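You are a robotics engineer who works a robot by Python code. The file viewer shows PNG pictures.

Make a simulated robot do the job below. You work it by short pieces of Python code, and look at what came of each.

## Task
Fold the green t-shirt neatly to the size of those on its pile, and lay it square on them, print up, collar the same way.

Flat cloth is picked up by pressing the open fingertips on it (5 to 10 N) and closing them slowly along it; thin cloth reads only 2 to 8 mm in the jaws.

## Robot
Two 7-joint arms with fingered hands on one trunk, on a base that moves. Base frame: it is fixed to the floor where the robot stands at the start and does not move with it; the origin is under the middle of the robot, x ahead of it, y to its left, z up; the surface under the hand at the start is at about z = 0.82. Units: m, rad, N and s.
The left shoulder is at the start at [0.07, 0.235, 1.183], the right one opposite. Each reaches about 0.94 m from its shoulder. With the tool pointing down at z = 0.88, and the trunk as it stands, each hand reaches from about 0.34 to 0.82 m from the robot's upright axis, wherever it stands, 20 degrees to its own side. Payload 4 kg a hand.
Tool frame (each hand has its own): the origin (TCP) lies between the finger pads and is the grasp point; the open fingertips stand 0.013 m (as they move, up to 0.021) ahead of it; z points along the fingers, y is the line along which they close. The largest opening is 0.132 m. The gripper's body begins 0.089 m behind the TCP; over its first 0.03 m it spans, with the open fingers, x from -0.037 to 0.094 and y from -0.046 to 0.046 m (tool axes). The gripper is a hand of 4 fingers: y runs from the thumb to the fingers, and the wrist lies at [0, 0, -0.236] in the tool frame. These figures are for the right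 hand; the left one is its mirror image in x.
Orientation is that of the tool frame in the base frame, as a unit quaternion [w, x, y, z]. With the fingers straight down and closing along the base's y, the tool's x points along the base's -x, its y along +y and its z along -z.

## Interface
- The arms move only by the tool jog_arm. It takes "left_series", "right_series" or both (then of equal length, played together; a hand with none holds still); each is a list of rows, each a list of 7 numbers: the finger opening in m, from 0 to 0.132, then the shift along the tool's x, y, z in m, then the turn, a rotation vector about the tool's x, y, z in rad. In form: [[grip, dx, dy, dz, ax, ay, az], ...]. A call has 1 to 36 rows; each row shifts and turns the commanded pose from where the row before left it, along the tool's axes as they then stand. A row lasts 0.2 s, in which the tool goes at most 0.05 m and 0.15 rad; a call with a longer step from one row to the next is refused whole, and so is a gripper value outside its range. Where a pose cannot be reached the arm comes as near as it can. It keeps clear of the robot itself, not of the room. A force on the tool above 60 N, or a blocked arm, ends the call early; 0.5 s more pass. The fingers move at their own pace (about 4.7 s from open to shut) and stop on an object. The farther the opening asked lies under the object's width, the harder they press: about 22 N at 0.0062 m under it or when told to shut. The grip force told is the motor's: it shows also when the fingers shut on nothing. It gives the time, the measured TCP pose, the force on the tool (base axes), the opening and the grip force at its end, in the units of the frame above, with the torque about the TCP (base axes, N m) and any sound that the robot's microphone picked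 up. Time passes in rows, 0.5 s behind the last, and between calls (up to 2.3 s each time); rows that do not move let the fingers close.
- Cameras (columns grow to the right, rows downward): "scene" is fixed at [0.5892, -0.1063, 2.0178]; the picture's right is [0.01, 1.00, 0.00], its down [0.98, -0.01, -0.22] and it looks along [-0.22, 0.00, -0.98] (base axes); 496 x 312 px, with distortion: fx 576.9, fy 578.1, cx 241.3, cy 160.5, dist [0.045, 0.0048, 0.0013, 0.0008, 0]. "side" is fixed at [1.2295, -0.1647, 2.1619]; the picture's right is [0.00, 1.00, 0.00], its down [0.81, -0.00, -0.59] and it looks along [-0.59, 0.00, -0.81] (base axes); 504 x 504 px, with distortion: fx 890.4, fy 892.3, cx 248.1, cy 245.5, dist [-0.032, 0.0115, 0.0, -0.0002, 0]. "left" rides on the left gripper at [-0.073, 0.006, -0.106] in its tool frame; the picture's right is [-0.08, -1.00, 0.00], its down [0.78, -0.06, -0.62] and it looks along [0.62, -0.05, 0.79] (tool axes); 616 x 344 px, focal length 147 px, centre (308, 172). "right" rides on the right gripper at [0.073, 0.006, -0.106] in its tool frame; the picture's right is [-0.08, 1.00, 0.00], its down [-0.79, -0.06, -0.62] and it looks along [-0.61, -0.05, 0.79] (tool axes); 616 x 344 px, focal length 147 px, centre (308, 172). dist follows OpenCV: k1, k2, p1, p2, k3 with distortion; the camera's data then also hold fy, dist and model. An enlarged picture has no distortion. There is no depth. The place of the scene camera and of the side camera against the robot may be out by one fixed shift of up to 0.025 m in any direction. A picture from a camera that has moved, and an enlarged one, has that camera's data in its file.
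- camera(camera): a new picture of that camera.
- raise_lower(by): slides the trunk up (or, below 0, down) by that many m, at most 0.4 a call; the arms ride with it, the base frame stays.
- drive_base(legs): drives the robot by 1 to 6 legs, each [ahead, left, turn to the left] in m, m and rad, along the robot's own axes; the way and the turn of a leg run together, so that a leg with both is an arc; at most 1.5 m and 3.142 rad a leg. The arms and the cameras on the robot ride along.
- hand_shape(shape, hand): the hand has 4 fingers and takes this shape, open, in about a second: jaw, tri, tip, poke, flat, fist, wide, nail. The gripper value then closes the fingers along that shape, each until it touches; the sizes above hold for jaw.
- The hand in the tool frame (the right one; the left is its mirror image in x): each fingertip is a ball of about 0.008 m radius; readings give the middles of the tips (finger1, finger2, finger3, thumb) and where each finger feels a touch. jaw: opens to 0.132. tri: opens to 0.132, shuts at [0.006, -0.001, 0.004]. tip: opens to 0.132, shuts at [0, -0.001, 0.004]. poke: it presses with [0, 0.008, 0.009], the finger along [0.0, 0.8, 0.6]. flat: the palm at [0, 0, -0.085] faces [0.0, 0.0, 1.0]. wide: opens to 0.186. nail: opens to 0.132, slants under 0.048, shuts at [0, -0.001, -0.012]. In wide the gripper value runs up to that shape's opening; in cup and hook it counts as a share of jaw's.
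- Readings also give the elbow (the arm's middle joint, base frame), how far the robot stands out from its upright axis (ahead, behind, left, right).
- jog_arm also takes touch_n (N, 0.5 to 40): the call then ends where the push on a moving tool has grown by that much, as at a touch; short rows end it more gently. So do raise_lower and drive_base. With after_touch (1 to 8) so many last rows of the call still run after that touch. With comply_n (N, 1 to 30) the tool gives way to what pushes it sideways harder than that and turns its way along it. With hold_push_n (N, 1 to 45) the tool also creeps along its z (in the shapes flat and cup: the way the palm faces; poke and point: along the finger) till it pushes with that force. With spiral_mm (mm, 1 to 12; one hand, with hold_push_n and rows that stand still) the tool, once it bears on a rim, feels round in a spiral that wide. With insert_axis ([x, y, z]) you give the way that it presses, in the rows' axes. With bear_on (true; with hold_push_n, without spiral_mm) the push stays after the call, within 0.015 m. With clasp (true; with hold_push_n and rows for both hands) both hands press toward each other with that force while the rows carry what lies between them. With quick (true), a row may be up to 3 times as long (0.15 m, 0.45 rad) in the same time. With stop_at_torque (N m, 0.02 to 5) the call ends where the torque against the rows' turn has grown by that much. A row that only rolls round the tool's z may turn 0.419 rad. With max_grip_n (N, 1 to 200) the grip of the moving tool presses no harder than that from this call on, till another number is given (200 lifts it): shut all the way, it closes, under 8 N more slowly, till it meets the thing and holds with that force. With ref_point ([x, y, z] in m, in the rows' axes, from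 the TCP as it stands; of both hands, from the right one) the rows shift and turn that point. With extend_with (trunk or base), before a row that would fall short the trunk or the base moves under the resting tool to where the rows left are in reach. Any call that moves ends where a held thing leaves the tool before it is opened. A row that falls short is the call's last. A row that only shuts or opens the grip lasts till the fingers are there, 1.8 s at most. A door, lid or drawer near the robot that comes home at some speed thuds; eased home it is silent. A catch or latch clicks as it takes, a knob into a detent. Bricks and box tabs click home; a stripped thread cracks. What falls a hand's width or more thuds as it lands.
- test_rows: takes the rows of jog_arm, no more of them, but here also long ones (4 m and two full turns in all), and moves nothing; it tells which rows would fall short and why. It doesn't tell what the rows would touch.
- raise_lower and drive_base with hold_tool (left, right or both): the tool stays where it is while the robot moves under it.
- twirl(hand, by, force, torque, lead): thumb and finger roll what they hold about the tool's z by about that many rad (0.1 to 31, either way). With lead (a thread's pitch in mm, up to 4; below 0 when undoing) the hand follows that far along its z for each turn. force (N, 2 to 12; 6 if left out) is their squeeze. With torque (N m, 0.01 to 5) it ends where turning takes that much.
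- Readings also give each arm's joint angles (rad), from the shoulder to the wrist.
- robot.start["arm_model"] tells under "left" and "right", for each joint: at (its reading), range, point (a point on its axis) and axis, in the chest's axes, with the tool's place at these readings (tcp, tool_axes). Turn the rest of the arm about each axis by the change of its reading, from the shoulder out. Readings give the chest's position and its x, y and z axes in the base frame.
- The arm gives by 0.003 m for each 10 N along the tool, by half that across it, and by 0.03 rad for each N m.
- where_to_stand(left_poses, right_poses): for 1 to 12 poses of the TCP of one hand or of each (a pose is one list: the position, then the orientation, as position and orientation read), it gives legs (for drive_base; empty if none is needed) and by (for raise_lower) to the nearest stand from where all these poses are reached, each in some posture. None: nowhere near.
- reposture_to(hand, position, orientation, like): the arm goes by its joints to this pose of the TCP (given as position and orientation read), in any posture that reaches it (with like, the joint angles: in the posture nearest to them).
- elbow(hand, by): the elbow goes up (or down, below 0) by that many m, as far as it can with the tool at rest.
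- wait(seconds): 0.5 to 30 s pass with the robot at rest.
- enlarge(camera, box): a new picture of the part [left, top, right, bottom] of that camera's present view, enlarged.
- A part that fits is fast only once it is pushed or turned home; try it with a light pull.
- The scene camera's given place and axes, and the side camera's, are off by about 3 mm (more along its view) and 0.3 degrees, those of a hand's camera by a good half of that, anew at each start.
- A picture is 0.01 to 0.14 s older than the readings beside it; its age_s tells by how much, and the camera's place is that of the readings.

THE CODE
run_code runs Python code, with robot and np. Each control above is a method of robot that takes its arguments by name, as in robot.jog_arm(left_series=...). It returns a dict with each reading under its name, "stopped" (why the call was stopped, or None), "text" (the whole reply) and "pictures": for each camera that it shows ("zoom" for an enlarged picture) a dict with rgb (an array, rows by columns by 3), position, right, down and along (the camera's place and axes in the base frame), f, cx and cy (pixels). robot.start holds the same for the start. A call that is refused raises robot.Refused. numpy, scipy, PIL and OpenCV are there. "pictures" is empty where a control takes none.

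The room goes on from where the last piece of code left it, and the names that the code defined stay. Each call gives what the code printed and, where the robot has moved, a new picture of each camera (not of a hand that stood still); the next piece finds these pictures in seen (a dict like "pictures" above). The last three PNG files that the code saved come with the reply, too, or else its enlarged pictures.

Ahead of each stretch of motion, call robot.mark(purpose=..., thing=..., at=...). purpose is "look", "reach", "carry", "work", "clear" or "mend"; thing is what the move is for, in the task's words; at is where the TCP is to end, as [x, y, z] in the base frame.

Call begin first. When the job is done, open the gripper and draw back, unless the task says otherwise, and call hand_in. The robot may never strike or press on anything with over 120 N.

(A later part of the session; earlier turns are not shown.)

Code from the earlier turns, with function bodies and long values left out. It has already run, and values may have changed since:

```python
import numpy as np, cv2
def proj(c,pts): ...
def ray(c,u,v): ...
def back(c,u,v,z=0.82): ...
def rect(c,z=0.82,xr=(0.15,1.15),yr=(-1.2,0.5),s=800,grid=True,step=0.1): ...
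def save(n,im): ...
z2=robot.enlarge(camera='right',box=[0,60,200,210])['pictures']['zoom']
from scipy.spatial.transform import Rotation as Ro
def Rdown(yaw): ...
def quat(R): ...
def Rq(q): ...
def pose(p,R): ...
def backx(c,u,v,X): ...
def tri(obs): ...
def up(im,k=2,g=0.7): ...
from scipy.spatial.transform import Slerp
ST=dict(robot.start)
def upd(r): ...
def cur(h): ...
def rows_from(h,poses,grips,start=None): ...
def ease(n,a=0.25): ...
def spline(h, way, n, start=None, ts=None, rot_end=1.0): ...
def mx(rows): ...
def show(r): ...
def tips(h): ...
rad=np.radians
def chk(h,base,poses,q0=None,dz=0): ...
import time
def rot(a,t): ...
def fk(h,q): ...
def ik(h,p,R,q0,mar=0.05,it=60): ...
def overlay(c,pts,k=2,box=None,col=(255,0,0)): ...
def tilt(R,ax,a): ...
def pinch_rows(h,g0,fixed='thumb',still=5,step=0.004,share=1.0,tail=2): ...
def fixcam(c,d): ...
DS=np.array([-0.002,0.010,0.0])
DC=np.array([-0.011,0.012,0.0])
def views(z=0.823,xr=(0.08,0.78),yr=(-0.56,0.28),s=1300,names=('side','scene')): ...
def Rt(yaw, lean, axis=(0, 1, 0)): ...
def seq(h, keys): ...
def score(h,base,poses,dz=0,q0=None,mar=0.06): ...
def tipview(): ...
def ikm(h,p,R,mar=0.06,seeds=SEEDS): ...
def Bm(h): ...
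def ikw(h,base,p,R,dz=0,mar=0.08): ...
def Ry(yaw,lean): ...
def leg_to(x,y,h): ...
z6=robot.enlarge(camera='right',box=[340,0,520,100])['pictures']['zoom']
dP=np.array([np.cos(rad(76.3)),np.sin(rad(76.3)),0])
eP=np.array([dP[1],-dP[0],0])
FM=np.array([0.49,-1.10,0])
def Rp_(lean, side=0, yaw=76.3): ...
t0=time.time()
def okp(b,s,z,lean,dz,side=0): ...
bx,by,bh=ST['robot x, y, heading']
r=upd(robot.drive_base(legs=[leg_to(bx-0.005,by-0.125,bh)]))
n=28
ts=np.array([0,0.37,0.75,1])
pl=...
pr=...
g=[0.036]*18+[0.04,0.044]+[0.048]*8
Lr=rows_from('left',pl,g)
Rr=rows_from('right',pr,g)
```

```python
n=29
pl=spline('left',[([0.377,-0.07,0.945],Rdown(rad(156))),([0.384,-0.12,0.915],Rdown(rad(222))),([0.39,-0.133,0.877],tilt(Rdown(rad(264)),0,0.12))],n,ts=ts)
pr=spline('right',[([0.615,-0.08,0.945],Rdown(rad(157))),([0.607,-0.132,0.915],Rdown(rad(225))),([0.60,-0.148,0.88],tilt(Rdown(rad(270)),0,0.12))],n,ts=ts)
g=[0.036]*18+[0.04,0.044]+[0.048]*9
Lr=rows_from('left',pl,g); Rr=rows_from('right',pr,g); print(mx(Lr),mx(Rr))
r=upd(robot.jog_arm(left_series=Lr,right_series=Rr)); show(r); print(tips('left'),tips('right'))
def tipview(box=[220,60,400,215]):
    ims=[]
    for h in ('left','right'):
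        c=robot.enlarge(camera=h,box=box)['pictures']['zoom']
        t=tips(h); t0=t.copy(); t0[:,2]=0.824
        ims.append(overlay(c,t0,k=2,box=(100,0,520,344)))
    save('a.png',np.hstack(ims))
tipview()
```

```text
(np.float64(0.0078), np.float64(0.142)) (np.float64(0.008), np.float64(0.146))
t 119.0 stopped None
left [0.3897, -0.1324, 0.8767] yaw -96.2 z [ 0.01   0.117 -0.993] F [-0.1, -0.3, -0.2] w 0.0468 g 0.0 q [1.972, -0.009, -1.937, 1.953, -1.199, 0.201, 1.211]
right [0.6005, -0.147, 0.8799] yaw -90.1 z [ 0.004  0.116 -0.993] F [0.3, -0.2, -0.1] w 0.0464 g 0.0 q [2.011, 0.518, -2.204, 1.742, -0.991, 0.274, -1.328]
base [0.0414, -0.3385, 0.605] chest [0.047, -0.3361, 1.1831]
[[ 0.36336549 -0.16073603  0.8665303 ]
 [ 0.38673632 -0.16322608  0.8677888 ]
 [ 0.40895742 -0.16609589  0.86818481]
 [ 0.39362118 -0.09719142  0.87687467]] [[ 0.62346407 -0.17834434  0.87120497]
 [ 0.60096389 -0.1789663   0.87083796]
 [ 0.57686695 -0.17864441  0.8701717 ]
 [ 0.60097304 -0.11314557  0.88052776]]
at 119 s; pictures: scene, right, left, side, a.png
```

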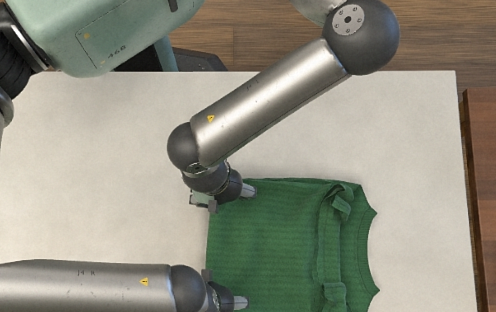

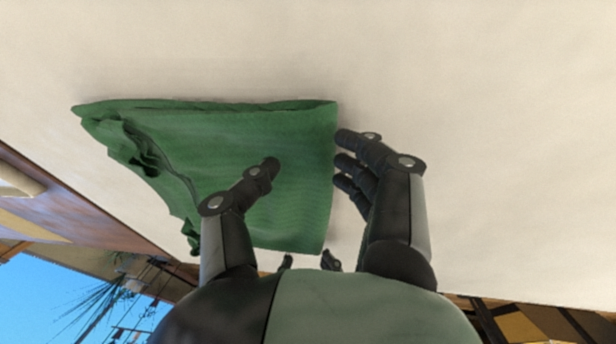

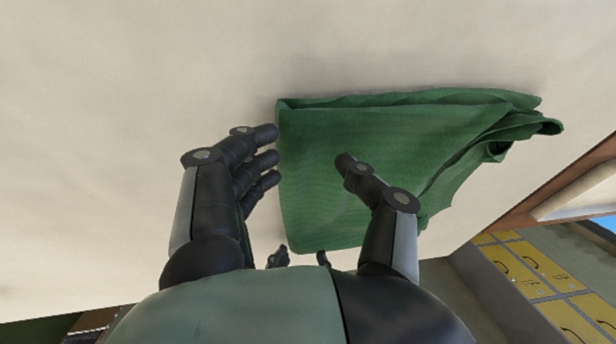

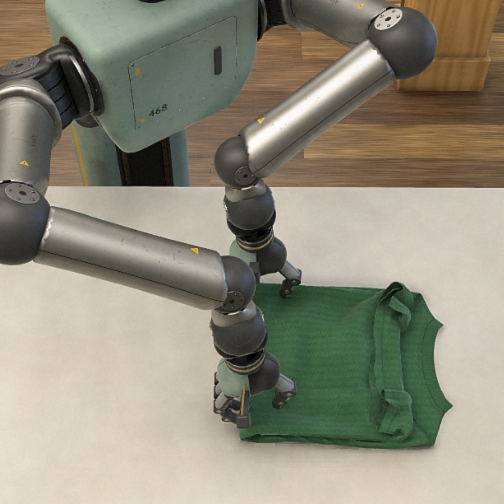

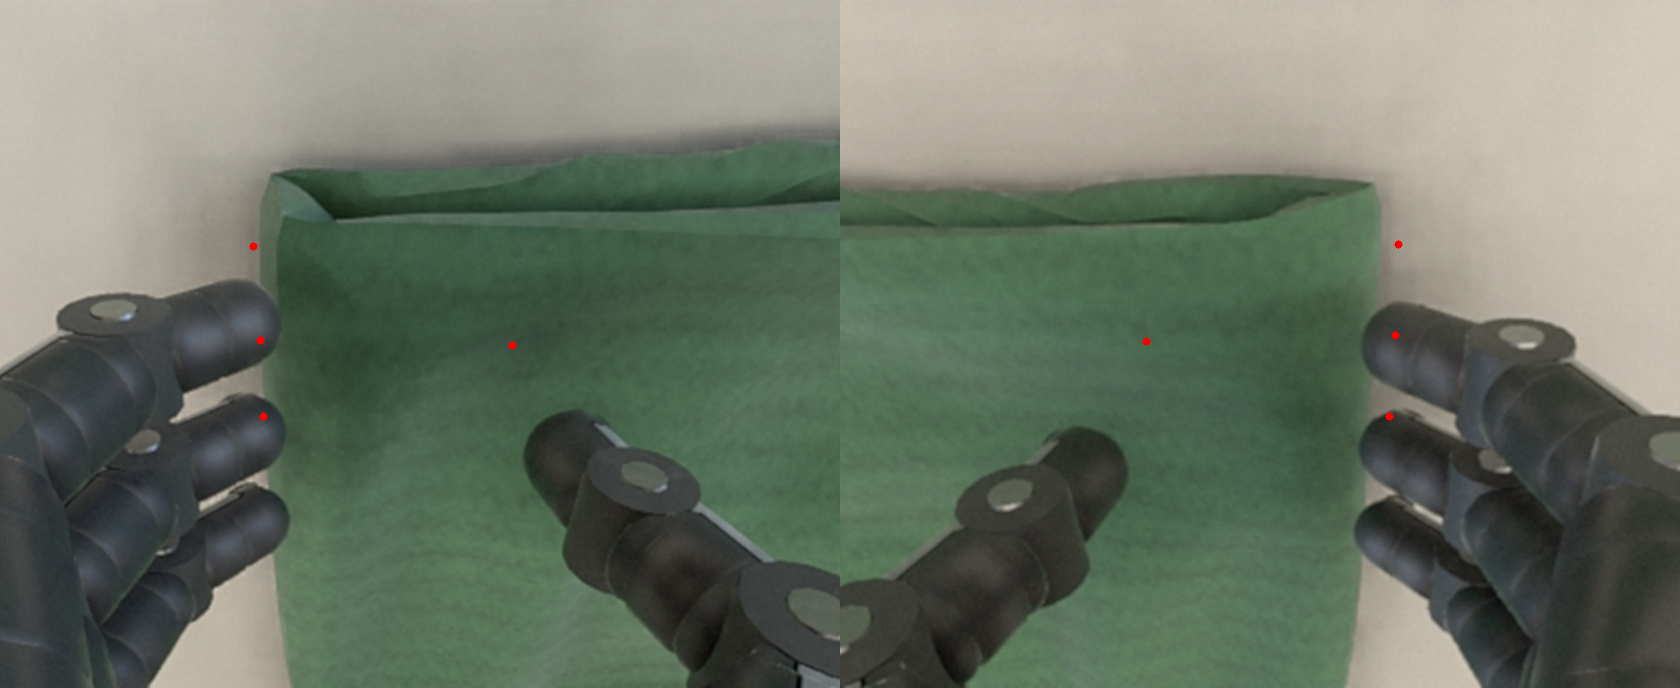

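```python
ser={}; pre={}
for h,xy,z,yw in (('left',[0.389,-0.141],0.845,264),('right',[0.60,-0.153],0.849,270)):
    p1=np.r_[xy,z]; R1=tilt(Rdown(rad(yw)),0,0.12); R2=tilt(Rdown(rad(yw)),0,0.22)
    ser[h+'_series']=seq(h,[(np.r_[xy,z+0.018],R1,0.048,2),(p1,R1,0.048,4),(p1,R1,0.048,5),(p1,R2,0.0,12),(p1,R2,0.0,2)])
robot.mark(purpose='reach',thing='folded green t-shirt, pinch its fold',at=[0.60,-0.153,0.844])
r=upd(robot.jog_arm(hold_push_n=7,**ser)); show(r); print(r['left_fingertips'],r['right_fingertips'])
tipview([230,80,390,220]); views(names=('side',),xr=(0.25,0.75),yr=(-0.3,0.28),s=1600)
```

```text
t 124.3 stopped None
left [0.3905, -0.1388, 0.8336] yaw -95.8 z [ 0.029  0.22  -0.975] F [0.4, 0.7, 6.6] w 0.0162 g 21.8 q [1.901, -0.141, -2.004, 1.899, -1.232, 0.093, 1.281]
right [0.5995, -0.1507, 0.841] yaw -89.7 z [-0.003  0.224 -0.974] F [-0.1, -1.1, 7.8] w 0.0162 g 22.0 q [1.925, 0.616, -2.213, 1.792, -0.864, 0.148, -1.379]
base [0.0414, -0.3385, 0.605] chest [0.0457, -0.3372, 1.1833]
[[-0.0229, 0.0101, 0.0034], [0.0002, 0.014, 0.0043], [0.0232, 0.0135, 0.0042], [-0.0003, -0.0109, 0.0007]] [[0.0236, 0.0121, 0.0034], [0.0001, 0.0143, 0.0042], [-0.0233, 0.0128, 0.0032], [0.0002, -0.0108, 0.0006]]
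at 125 s; pictures: scene, right, left, side, a.png, v_side.png
```

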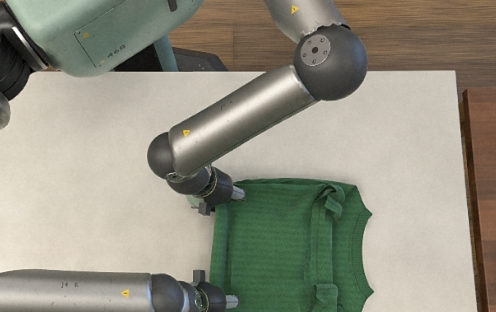

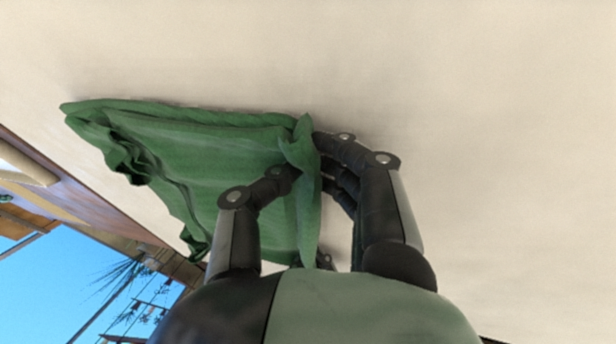

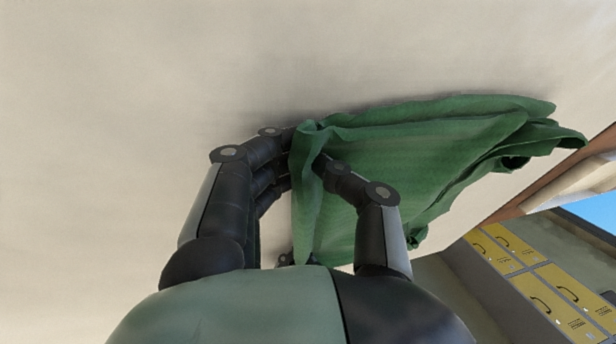

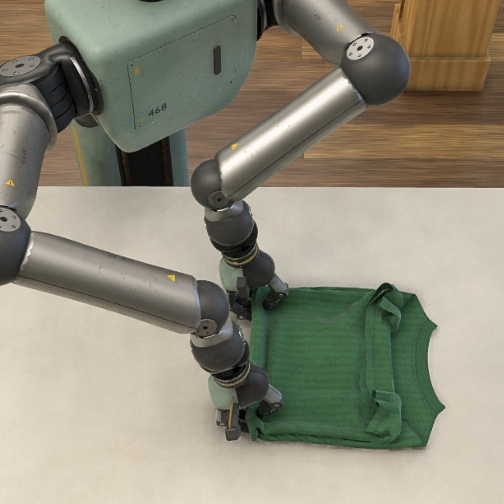

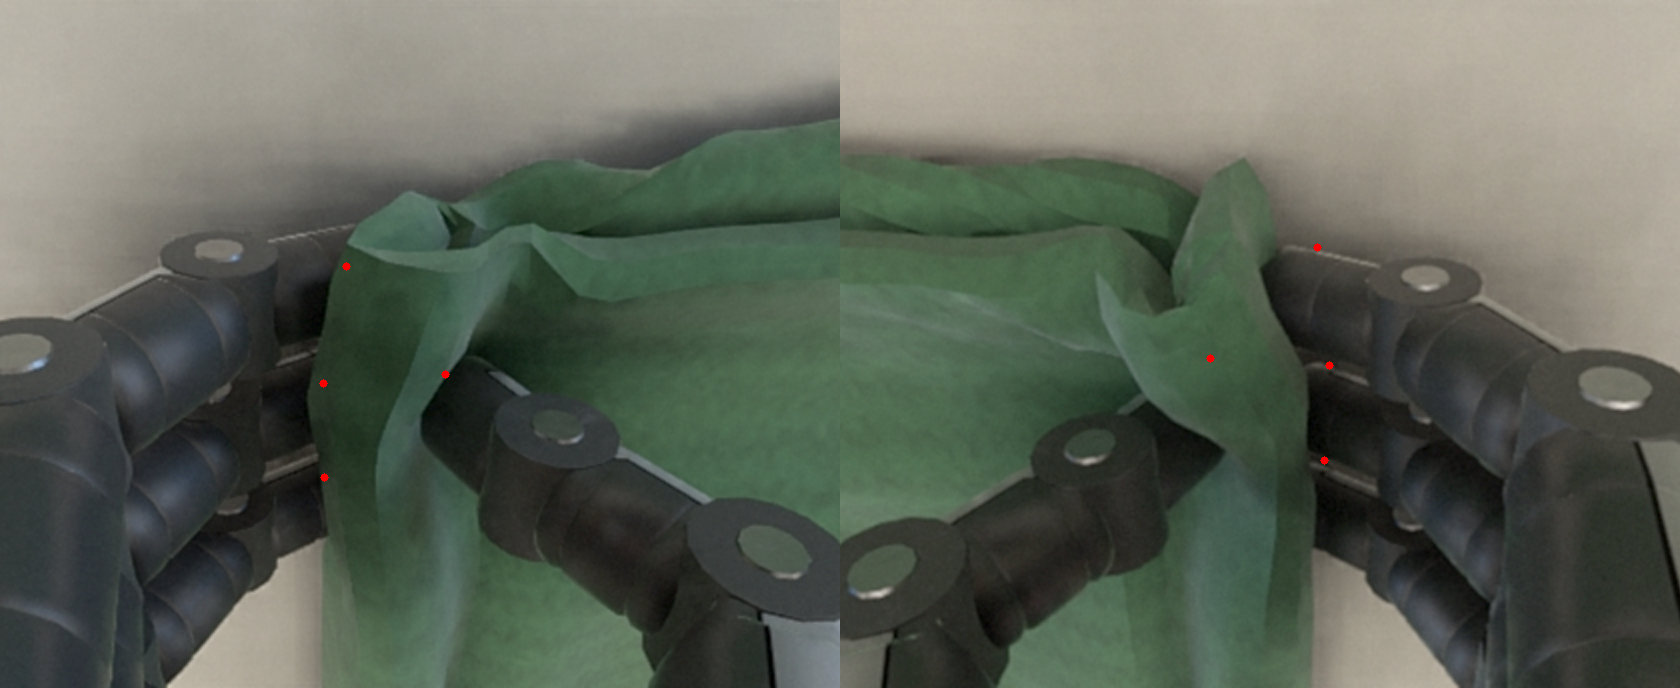

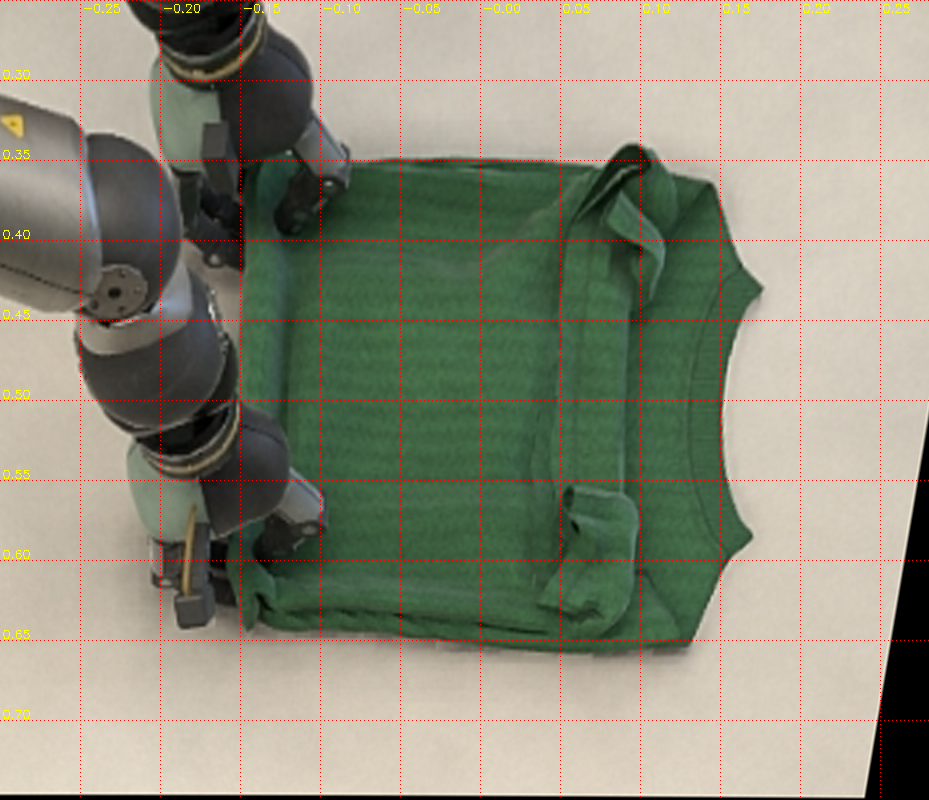

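```python
n=16
pl=spline('left',[([0.391,-0.128,0.90],tilt(Rdown(rad(265)),0,0.13)),([0.392,-0.095,1.047],Rdown(rad(267)))],n)
pr=spline('right',[([0.599,-0.14,0.907],tilt(Rdown(rad(269)),0,0.13)),([0.599,-0.107,1.053],Rdown(rad(267)))],n)
Lr=rows_from('left',pl,[0]*n); Rr=rows_from('right',pr,[0]*n); print(mx(Lr),mx(Rr))
t=robot.test_rows(left_series=Lr,right_series=Rr)['text']; print(t[:200])
robot.mark(purpose='carry',thing='folded green t-shirt, to its pile',at=[0.389,-1.05,0.90])
if t.startswith('every row'):
    r=upd(robot.jog_arm(left_series=Lr,right_series=Rr)); show(r)
    if r['stopped'] is None and min(r['left_gripper_width'],r['right_gripper_width'])>0.005:
        r=upd(robot.raise_lower(by=0.19)); show(r)
zs=robot.enlarge(camera='side',box=[170,120,450,420])['pictures']['zoom']
zr=robot.enlarge(camera='right',box=[190,0,430,230])['pictures']['zoom']
zl=robot.enlarge(camera='left',box=[190,0,430,230])['pictures']['zoom']
save('a.png',up(zs['rgb'],2)); save('b.png',np.hstack([up(zl['rgb'],2)[:,200:1030],up(zr['rgb'],2)[:,200:1030]]))
```

```text
(np.float64(0.0191), np.float64(0.024)) (np.float64(0.0191), np.float64(0.025))
every row is in reach
left fingertips at the last pose, as now bent (base frame): [[0.368, -0.104, 1.042], [0.391, -0.109, 1.041], [0.414, -0.109, 1.041], [0.392, -0.084, 1.045]]
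right fingertips at t
t 131.5 stopped None
left [0.3911, -0.0948, 1.0448] yaw -92.9 z [-0.006 -0.002 -1.   ] F [0.9, -0.2, -1.2] w 0.0126 g 21.8 q [2.311, 0.216, -1.859, 1.93, -1.192, 0.634, 1.077]
right [0.5992, -0.1081, 1.0485] yaw -93.1 z [-0.004  0.002 -1.   ] F [-0.8, -0.2, -0.3] w 0.0137 g 22.5 q [2.241, 0.279, -2.138, 1.436, -1.312, 0.679, -1.424]
base [0.0414, -0.3385, 0.605] chest [0.0467, -0.3357, 1.1844]
t 134.4 stopped None
left [0.3918, -0.0946, 1.2339] yaw -92.9 z [-0.006 -0.002 -1.   ] F [1.3, -0.3, -1.0] w 0.0126 g 22.0 q [2.314, 0.215, -1.861, 1.932, -1.19, 0.635, 1.079]
right [0.6003, -0.1078, 1.2382] yaw -93.1 z [-0.002  0.    -1.   ] F [-0.7, -0.4, -0.6] w 0.0137 g 22.2 q [2.251, 0.272, -2.157, 1.436, -1.297, 0.693, -1.419]
base [0.0414, -0.3385, 0.605] chest [0.0477, -0.3352, 1.3735]
at 134 s; pictures: scene, right, left, side, a.png, b.png
```

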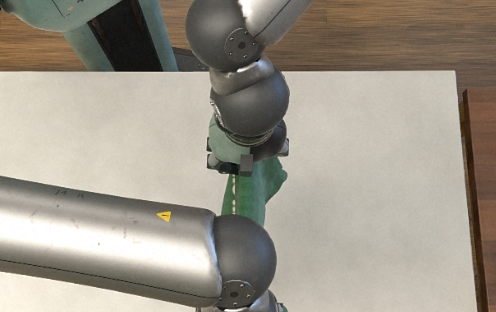

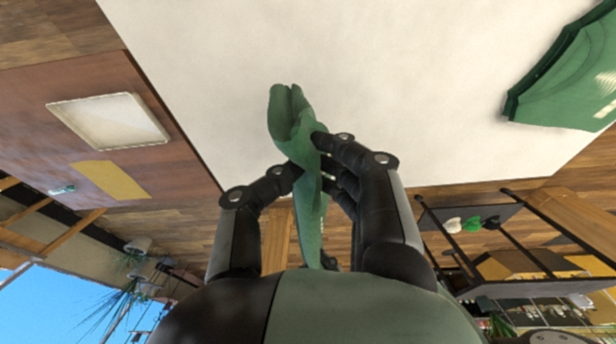

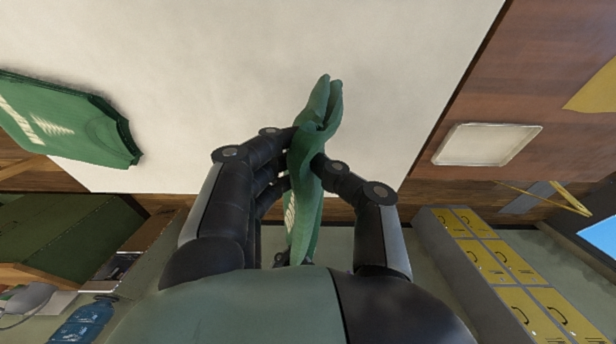

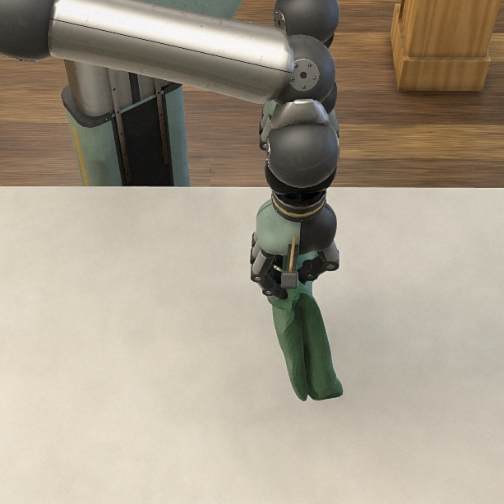

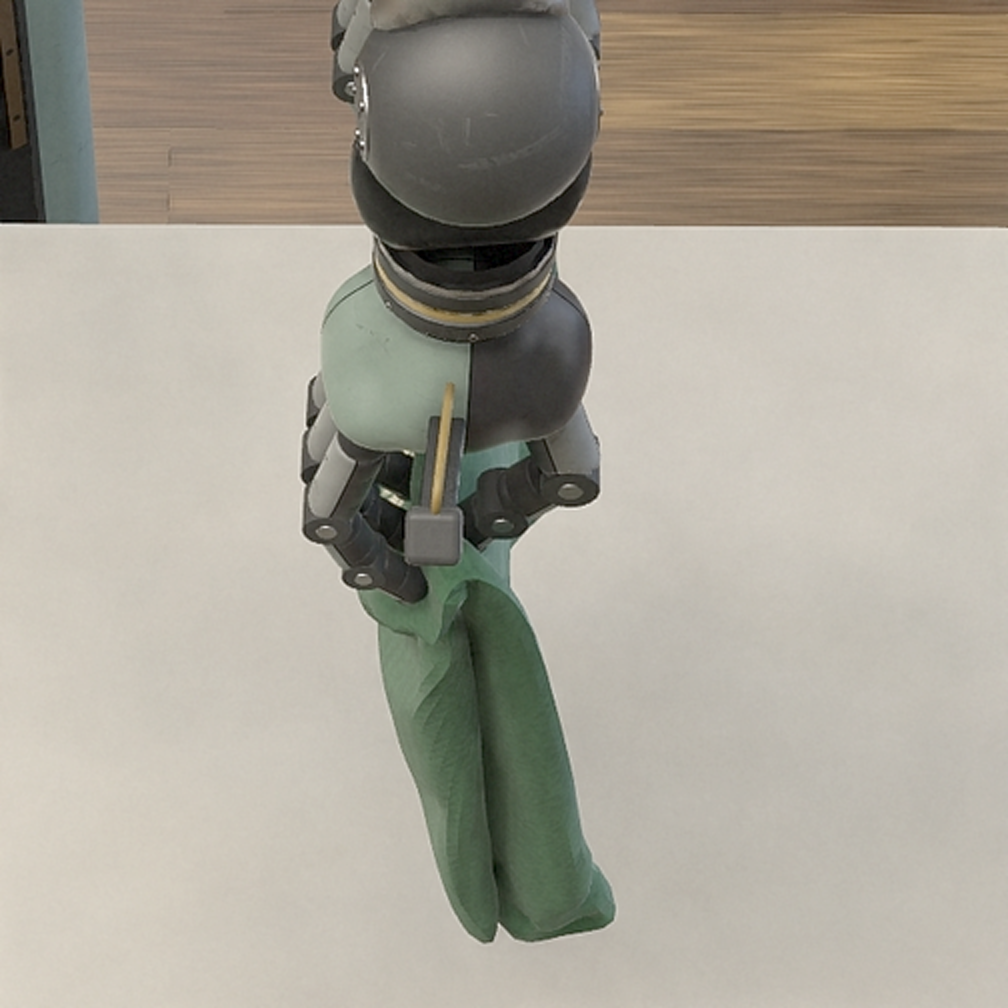

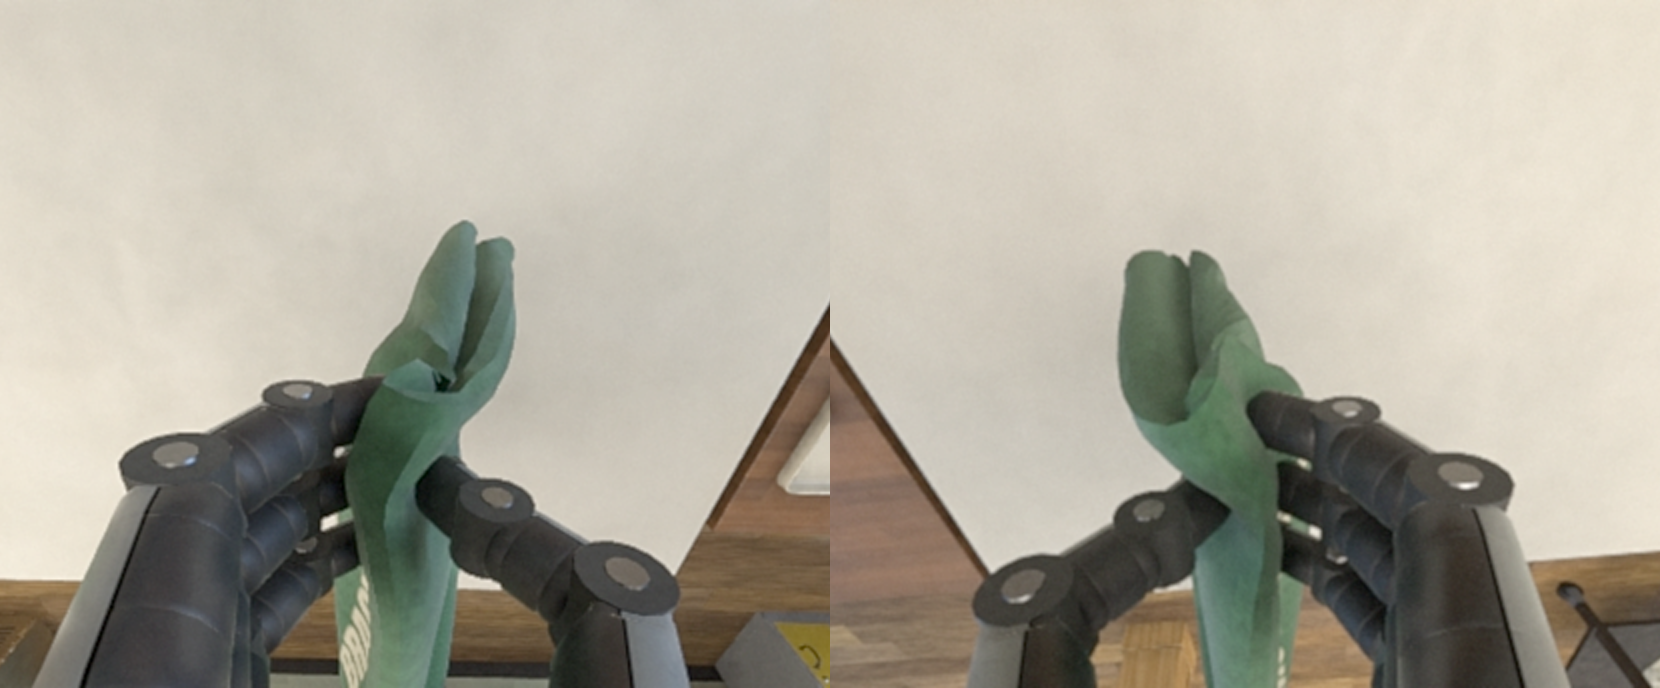

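```python
z9=robot.enlarge(camera='left',box=[0,55,160,185])['pictures']['zoom']
z10=robot.enlarge(camera='right',box=[486,0,616,140])['pictures']['zoom']
cl=robot.camera(camera='left')['pictures']['left']; cr=robot.camera(camera='right')['pictures']['right']
print('rack feet',back(cr,418,197,0.03),back(cr,510,188,0.03),back(cr,530,190,0.0))
kw=dict(z=0.872,xr=(0.28,0.78),yr=(-1.2,-0.66),s=1500,step=0.05)
save('a.png',np.hstack([rect(z9,**kw),rect(z2,**kw)])); save('b.png',np.hstack([rect(z10,**kw),rect(z6,**kw)]))
zc=robot.enlarge(camera='scene',box=[180,110,330,260])['pictures']['zoom']; save('c.png',up(zc['rgb'],2))
print('bottom far',tri([(fixcam(zs,DS),488/2,940/2),(zr,(1200-830+200)/2,252/2)]))
```

```text
rack feet [-0.94961296 -1.35499618  0.03      ] [-0.92413549 -2.42966452  0.03      ] [-1.03278573 -2.76115418  0.        ]
bottom far [ 0.62395467 -0.07212512  0.92731585]
at 136 s; pictures: a.png, b.png, c.png
```

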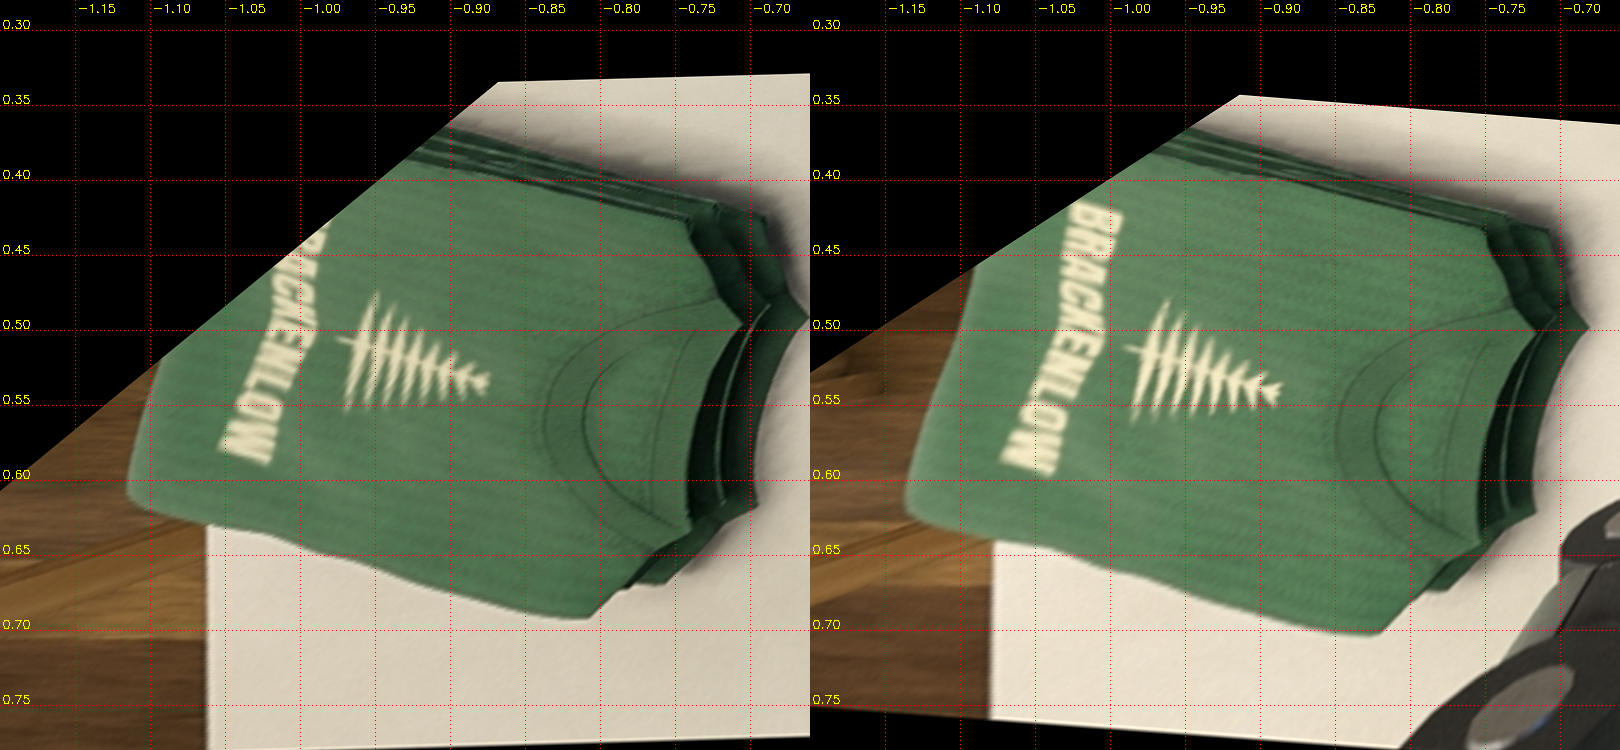

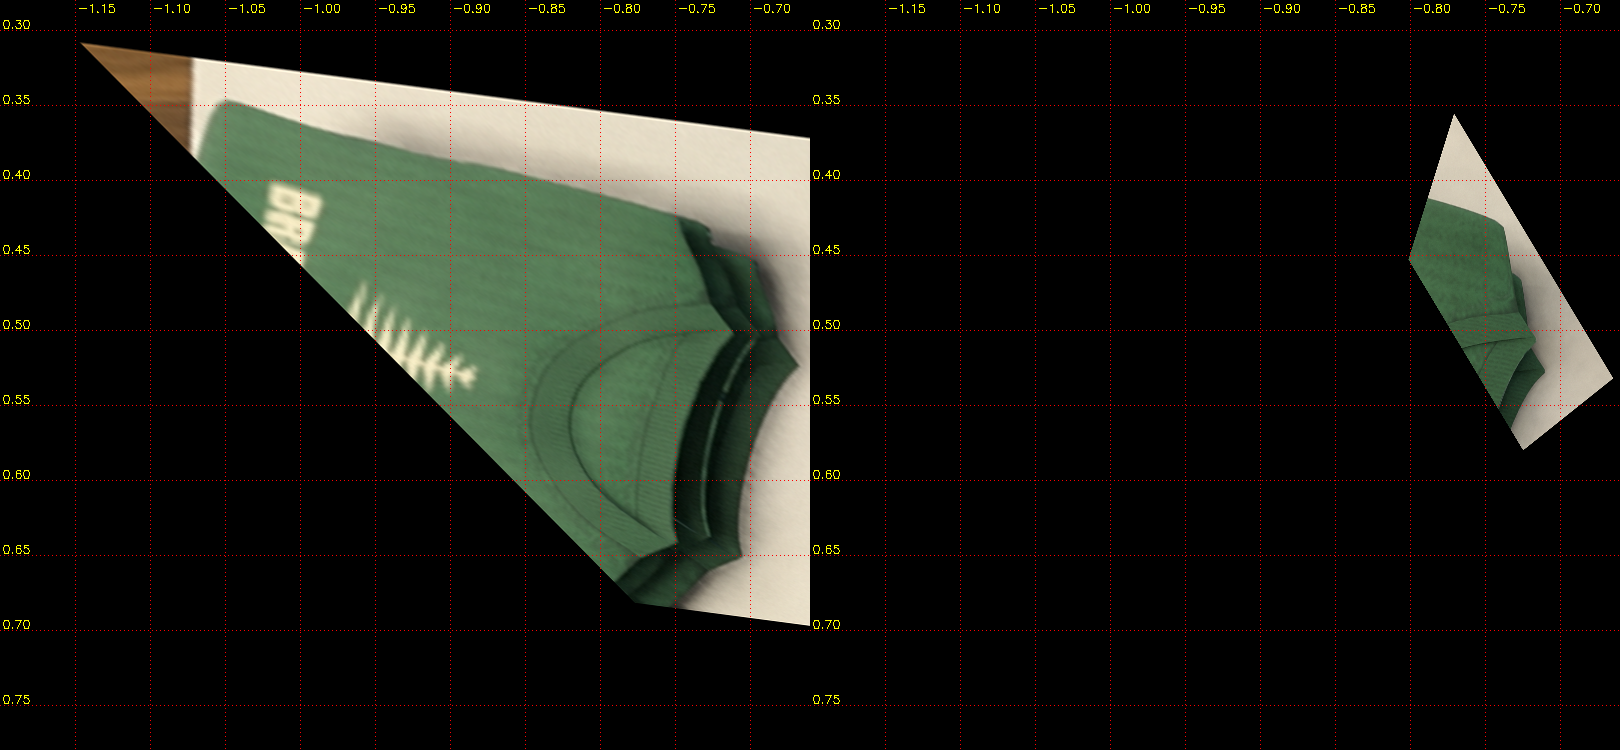

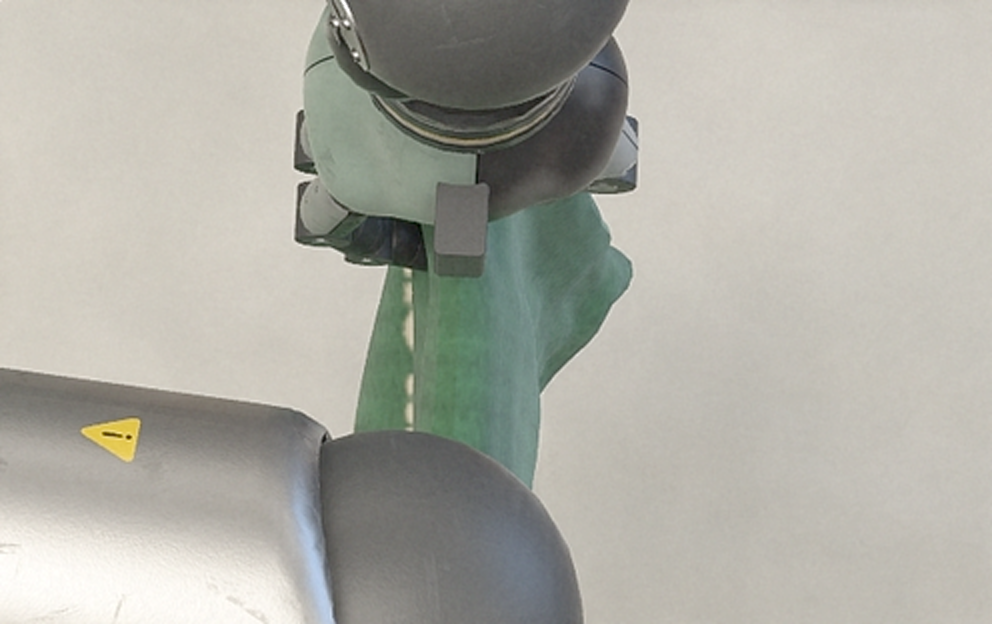

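```python
FM=np.array([0.484,-1.092,0]); HW=0.103
def laypose(s,z,ll,lr,sl=0,off=0.007):
    c=FM+dP*s+eP*off+[0,0,z]
    return (c+eP*HW-[0,0,0.004],Rp_(ll,sl)),(c-eP*HW,Rp_(lr,0))
LAY=[(0.385,1.24,8,20,0),(0.34,1.19,8,20,0),(0.27,1.125,8,18,2),(0.20,1.06,6,15,6),(0.13,0.995,4,13,11),(0.07,0.94,2,12,15),(0.035,0.905,0,12,17)]
for b in [(0.03,-0.72,-30),(0.035,-0.73,-33),(0.04,-0.735,-35)]:
    bb=(b[0],b[1],rad(b[2])); print(b)
    for k in LAY:
        L,R_=laypose(*k); ql,el=ikw('left',bb,*L,dz=0.19,mar=0.1); qr,er=ikw('right',bb,*R_,dz=0.19,mar=0.1)
        print('  ',k[0],round(el,3),np.round(ql,2),round(er,3),np.round(qr,2))
```

```text
(0.03, -0.72, -30)
   0.385 0.0 [ 2.35  0.44 -2.45  1.47 -1.35  0.67 -2.11] 0.0 [ 2.12 -0.17 -1.67  1.52 -0.99  0.56  1.65]
   0.34 0.0 [ 2.24  0.39 -2.39  1.46 -1.28  0.61 -1.98] 0.0 [ 2.03 -0.06 -1.73  1.66 -0.95  0.45  1.62]
   0.27 0.0 [ 2.08  0.27 -2.32  1.4  -1.2   0.51 -1.83] 0.0 [ 1.94  0.08 -1.83  1.79 -0.93  0.34  1.54]
   0.2 0.0 [ 1.92  0.15 -2.28  1.32 -1.11  0.38 -1.72] 0.0 [ 1.86  0.18 -1.95  1.85 -0.92  0.24  1.42]
   0.13 0.0 [ 1.77 -0.01 -2.28  1.16 -1.03  0.26 -1.64] 0.0 [ 1.77  0.29 -2.08  1.84 -0.87  0.15  1.26]
   0.07 0.0 [ 1.6  -0.18 -2.31  0.92 -0.98  0.19 -1.64] 0.0 [ 1.7   0.38 -2.17  1.79 -0.82  0.1   1.1 ]
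   0.035 0.0 [ 1.48 -0.29 -2.34  0.7  -0.94  0.18 -1.67] 0.0 [ 1.64  0.43 -2.22  1.72 -0.77  0.09  0.99]
(0.035, -0.73, -33)
   0.385 0.001 [ 2.41  0.55 -2.47  1.57 -1.37  0.62 -2.08] 0.0 [ 2.13 -0.25 -1.64  1.47 -0.99  0.58  1.64]
   0.34 0.0 [ 2.28  0.5  -2.4   1.57 -1.3   0.57 -1.95] 0.0 [ 2.03 -0.14 -1.7   1.62 -0.96  0.46  1.61]
   0.27 0.0 [ 2.11  0.38 -2.33  1.52 -1.21  0.46 -1.79] 0.0 [ 1.93 -0.   -1.81  1.75 -0.94  0.34  1.53]
   0.2 0.0 [ 1.95  0.26 -2.28  1.44 -1.12  0.32 -1.67] 0.0 [ 1.85  0.11 -1.93  1.81 -0.92  0.24  1.41]
   0.13 0.0 [ 1.8   0.1  -2.28  1.3  -1.03  0.2  -1.59] 0.0 [ 1.76  0.21 -2.05  1.81 -0.88  0.15  1.26]
   0.07 0.0 [ 1.65 -0.06 -2.3   1.09 -0.97  0.12 -1.57] 0.0 [ 1.68  0.3  -2.15  1.76 -0.83  0.1   1.1 ]
   0.035 0.0 [ 1.54 -0.15 -2.31  0.92 -0.93  0.09 -1.59] 0.0 [ 1.63  0.35 -2.2   1.7  -0.78  0.09  1.  ]
(0.04, -0.735, -35)
   0.385 0.01 [ 2.45  0.64 -2.47  1.66 -1.37  0.57 -2.03] 0.0 [ 2.13 -0.29 -1.63  1.45 -0.99  0.58  1.63]
   0.34 0.0 [ 2.31  0.57 -2.41  1.63 -1.31  0.54 -1.93] 0.0 [ 2.03 -0.18 -1.69  1.6  -0.96  0.46  1.61]
   0.27 0.0 [ 2.13  0.45 -2.34  1.59 -1.21  0.44 -1.77] 0.0 [ 1.93 -0.04 -1.8   1.74 -0.94  0.35  1.53]
   0.2 0.0 [ 1.97  0.33 -2.28  1.52 -1.12  0.29 -1.64] 0.0 [ 1.84  0.06 -1.92  1.8  -0.93  0.25  1.41]
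   0.13 0.0 [ 1.81  0.16 -2.28  1.38 -1.03  0.16 -1.55] 0.0 [ 1.75  0.17 -2.04  1.8  -0.89  0.16  1.26]
   0.07 0.0 [ 1.67  0.01 -2.29  1.19 -0.97  0.09 -1.53] 0.0 [ 1.67  0.26 -2.14  1.75 -0.84  0.11  1.1 ]
   0.035 0.0 [ 1.56 -0.08 -2.3   1.03 -0.92  0.05 -1.54] 0.0 [ 1.62  0.31 -2.19  1.69 -0.79  0.09  1.  ]
at 136 s; pictures: none, as the robot has not moved
```

```python
BF=(0.035,-0.727,rad(-32)); b0=ST['robot x, y, heading']
def tonow(p,R):
    M=Bm(b0[2])@Bm(BF[2]).T; return M@(np.array(p)-[BF[0],BF[1],0])+[b0[0],b0[1],0], M@R
Lg,Rg=[tonow(*x) for x in laypose(0.385,1.245,6,20,0)]
(pL,RL0),(pR,RR0)=cur('left'),cur('right')
c0=(pL+pR)/2; c1=(Lg[0]+Rg[0])/2; v0=(pL-pR)/2; v1=(Lg[0]-Rg[0])/2
a0=np.arctan2(v0[1],v0[0]); a1=np.arctan2(v1[1],v1[0]); da=-((a0-a1)%(2*np.pi)); print(np.degrees(da),c0,c1)
def turnpath(n,bulge=0.03):
    pl=[];pr=[]; fw=Bm(b0[2])[:,0]
    for u in ease(n,0.3):
        c=c0+(c1-c0)*u+fw*bulge*np.sin(np.pi*u); w=np.linalg.norm(v0[:2])*(1-min(1,3*u))+HW*min(1,3*u); a=a0+da*u
        v=np.array([w*np.cos(a),w*np.sin(a),v0[2]]); Z=Bm(da*u)
        for lst,sg,R0,R1 in ((pl,1,RL0,Lg[1]),(pr,-1,RR0,Rg[1])):
            Rl=Slerp([0,1],Ro.from_matrix(np.array([R0,Bm(-da)@R1])))(min(1,u)**2).as_matrix()
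            lst.append((c+sg*v,Z@Rl))
    return pl,pr
n=27; pl,pr=turnpath(n,0.0)
Lr=rows_from('left',pl,[0]*n); Rr=rows_from('right',pr,[0]*n); print(mx(Lr),mx(Rr))
t=robot.test_rows(left_series=Lr,right_series=Rr)['text']; print(t)
```

```text
-123.41352931124777 [ 0.49605 -0.1012   1.23605] [0.25128881 0.16666558 1.243     ]
(np.float64(0.0248), np.float64(0.115)) (np.float64(0.0292), np.float64(0.118))
every row is in reach
left fingertips at the last pose, as now bent (base frame): [[0.319, 0.273, 1.239], [0.301, 0.257, 1.239], [0.289, 0.237, 1.239], [0.321, 0.242, 1.24]]
right fingertips at the last pose, as now bent (base frame): [[0.166, 0.075, 1.246], [0.176, 0.095, 1.246], [0.193, 0.112, 1.246], [0.196, 0.08, 1.241]]
at 136 s; pictures: scene, side
```

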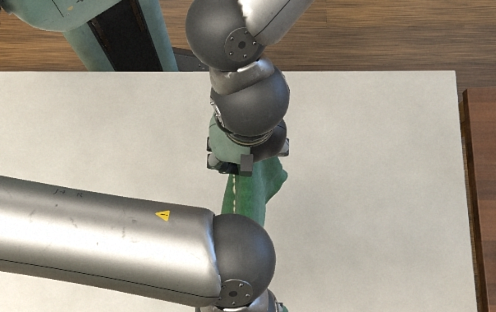

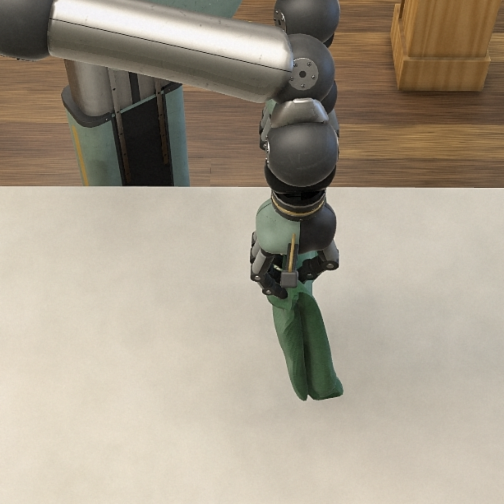

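```python
r=upd(robot.jog_arm(left_series=Lr,right_series=Rr)); show(r)
zs=robot.enlarge(camera='side',box=[320,20,504,300])['pictures']['zoom']
zc=robot.enlarge(camera='scene',box=[290,40,460,200])['pictures']['zoom']
save('a.png',up(zs['rgb'],2)); save('b.png',up(zc['rgb'],2))
```

```text
t 141.8 stopped None
left [0.313, 0.2503, 1.2415] yaw 143.1 z [-0.078  0.071 -0.994] F [-0.8, -1.6, -0.9] w 0.0111 g 21.9 q [2.494, 0.506, -2.567, 1.623, -1.222, 0.698, -2.009]
right [0.1886, 0.0868, 1.2456] yaw 143.0 z [-0.275  0.202 -0.94 ] F [1.6, 1.0, -0.4] w 0.0084 g 22.1 q [2.033, -0.223, -1.52, 1.478, -1.166, 0.483, 1.573]
base [0.0414, -0.3385, 0.605] chest [0.0457, -0.3331, 1.3747]
at 142 s; pictures: scene, right, left, side, a.png, b.png
```

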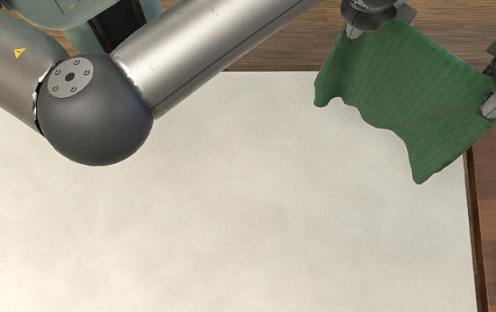

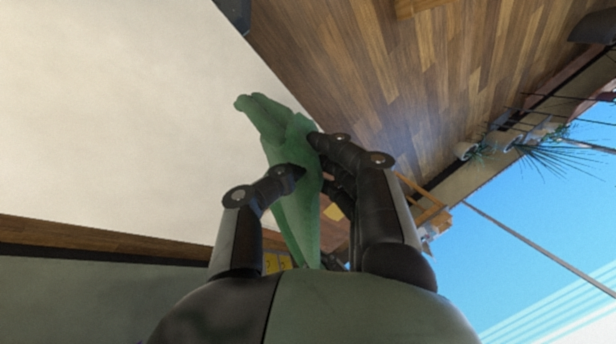

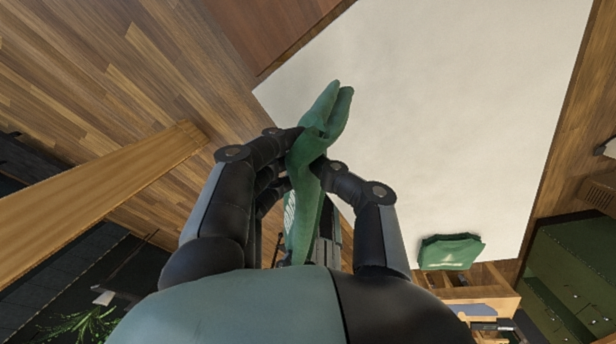

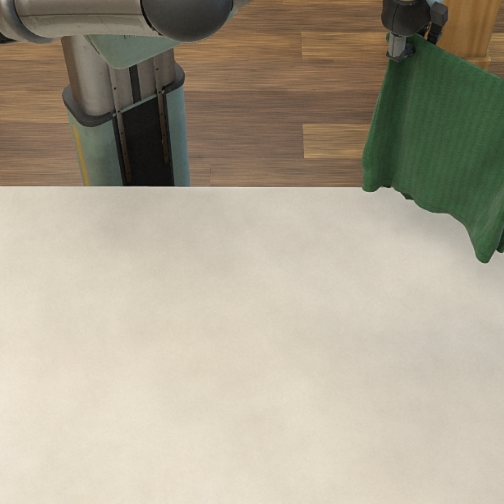

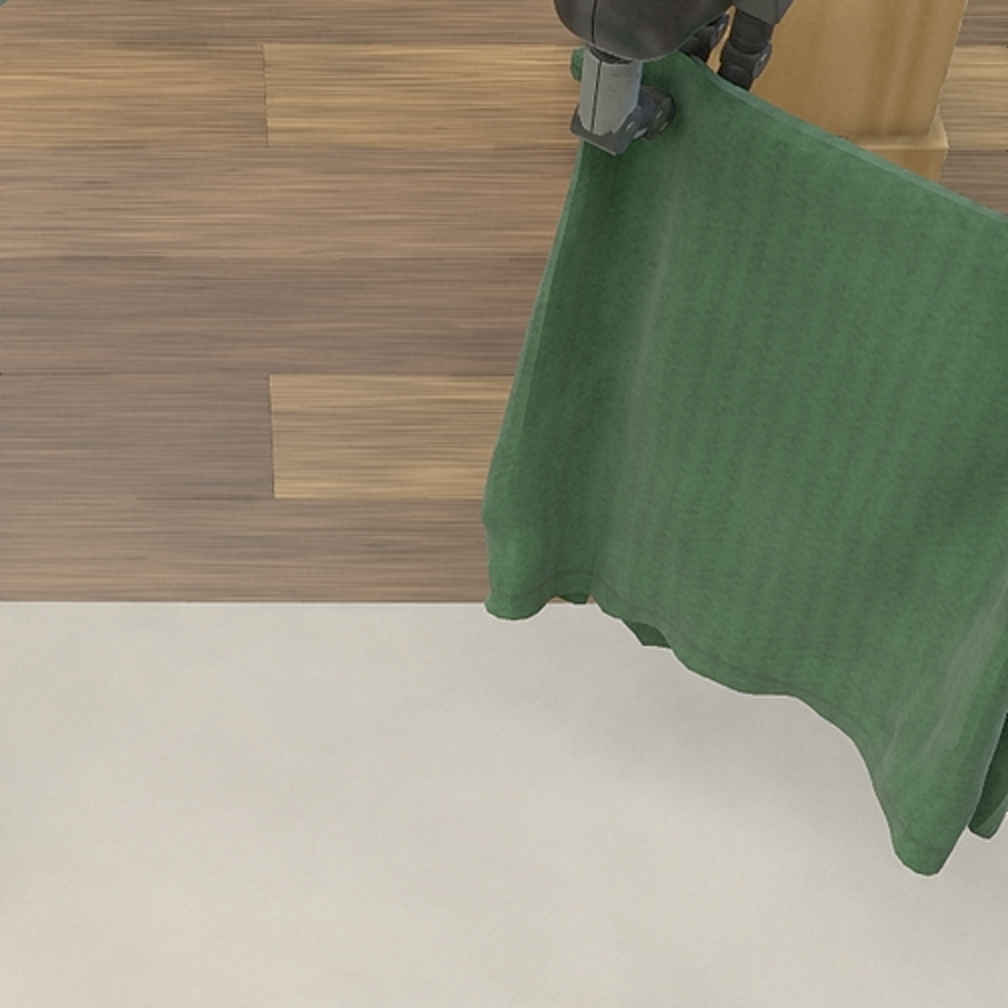

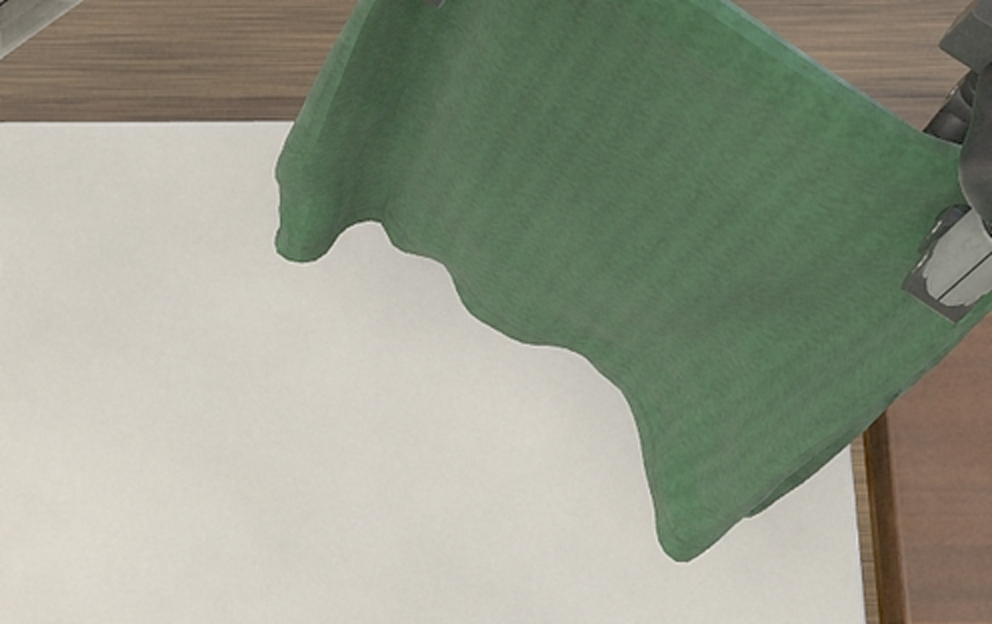

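```python
sS=fixcam(zs,DS); sC=fixcam(zc,DC)
(pL,RL0),(pR,RR0)=cur('left'),cur('right'); c0=(pL+pR)/2; e0=(pL-pR); e0[2]=0; e0/=np.linalg.norm(e0); d0=np.array([-e0[1],e0[0],0])
def rel(p): return np.round([(p-c0)@d0,(p-c0)@e0,p[2]-c0[2]],3)
for n_,a,b in (('hem R',(510,618),(300,262)),('hem L',(932,875),(682,561)),('hem mid',(790,697),(560,348)),('hem midR',(680,662),(470,315)),('shoulder L',(990,837),(752,517))):
    print(n_,'(along d, along e, dz)',rel(tri([(sS,a[0]/2,a[1]/2),(sC,b[0]/2,b[1]/2)])))
zl=robot.enlarge(camera='left',box=[250,60,400,200])['pictures']['zoom']
zr=robot.enlarge(camera='right',box=[210,70,360,210])['pictures']['zoom']
save('a.png',np.hstack([up(zl['rgb'],2)[:,250:1000],up(zr['rgb'],2)[:,250:1000]]))
zp=robot.enlarge(camera='left',box=[400,215,540,344])['pictures']['zoom']; save('b.png',up(zp['rgb'],2))
```

```text
hem R (along d, along e, dz) [-0.06  -0.092 -0.281]
hem L (along d, along e, dz) [-0.07   0.141 -0.286]
hem mid (along d, along e, dz) [-0.015  0.037 -0.29 ]
hem midR (along d, along e, dz) [-0.034 -0.011 -0.28 ]
shoulder L (along d, along e, dz) [-0.034  0.154 -0.284]
at 145 s; pictures: a.png, b.png
```

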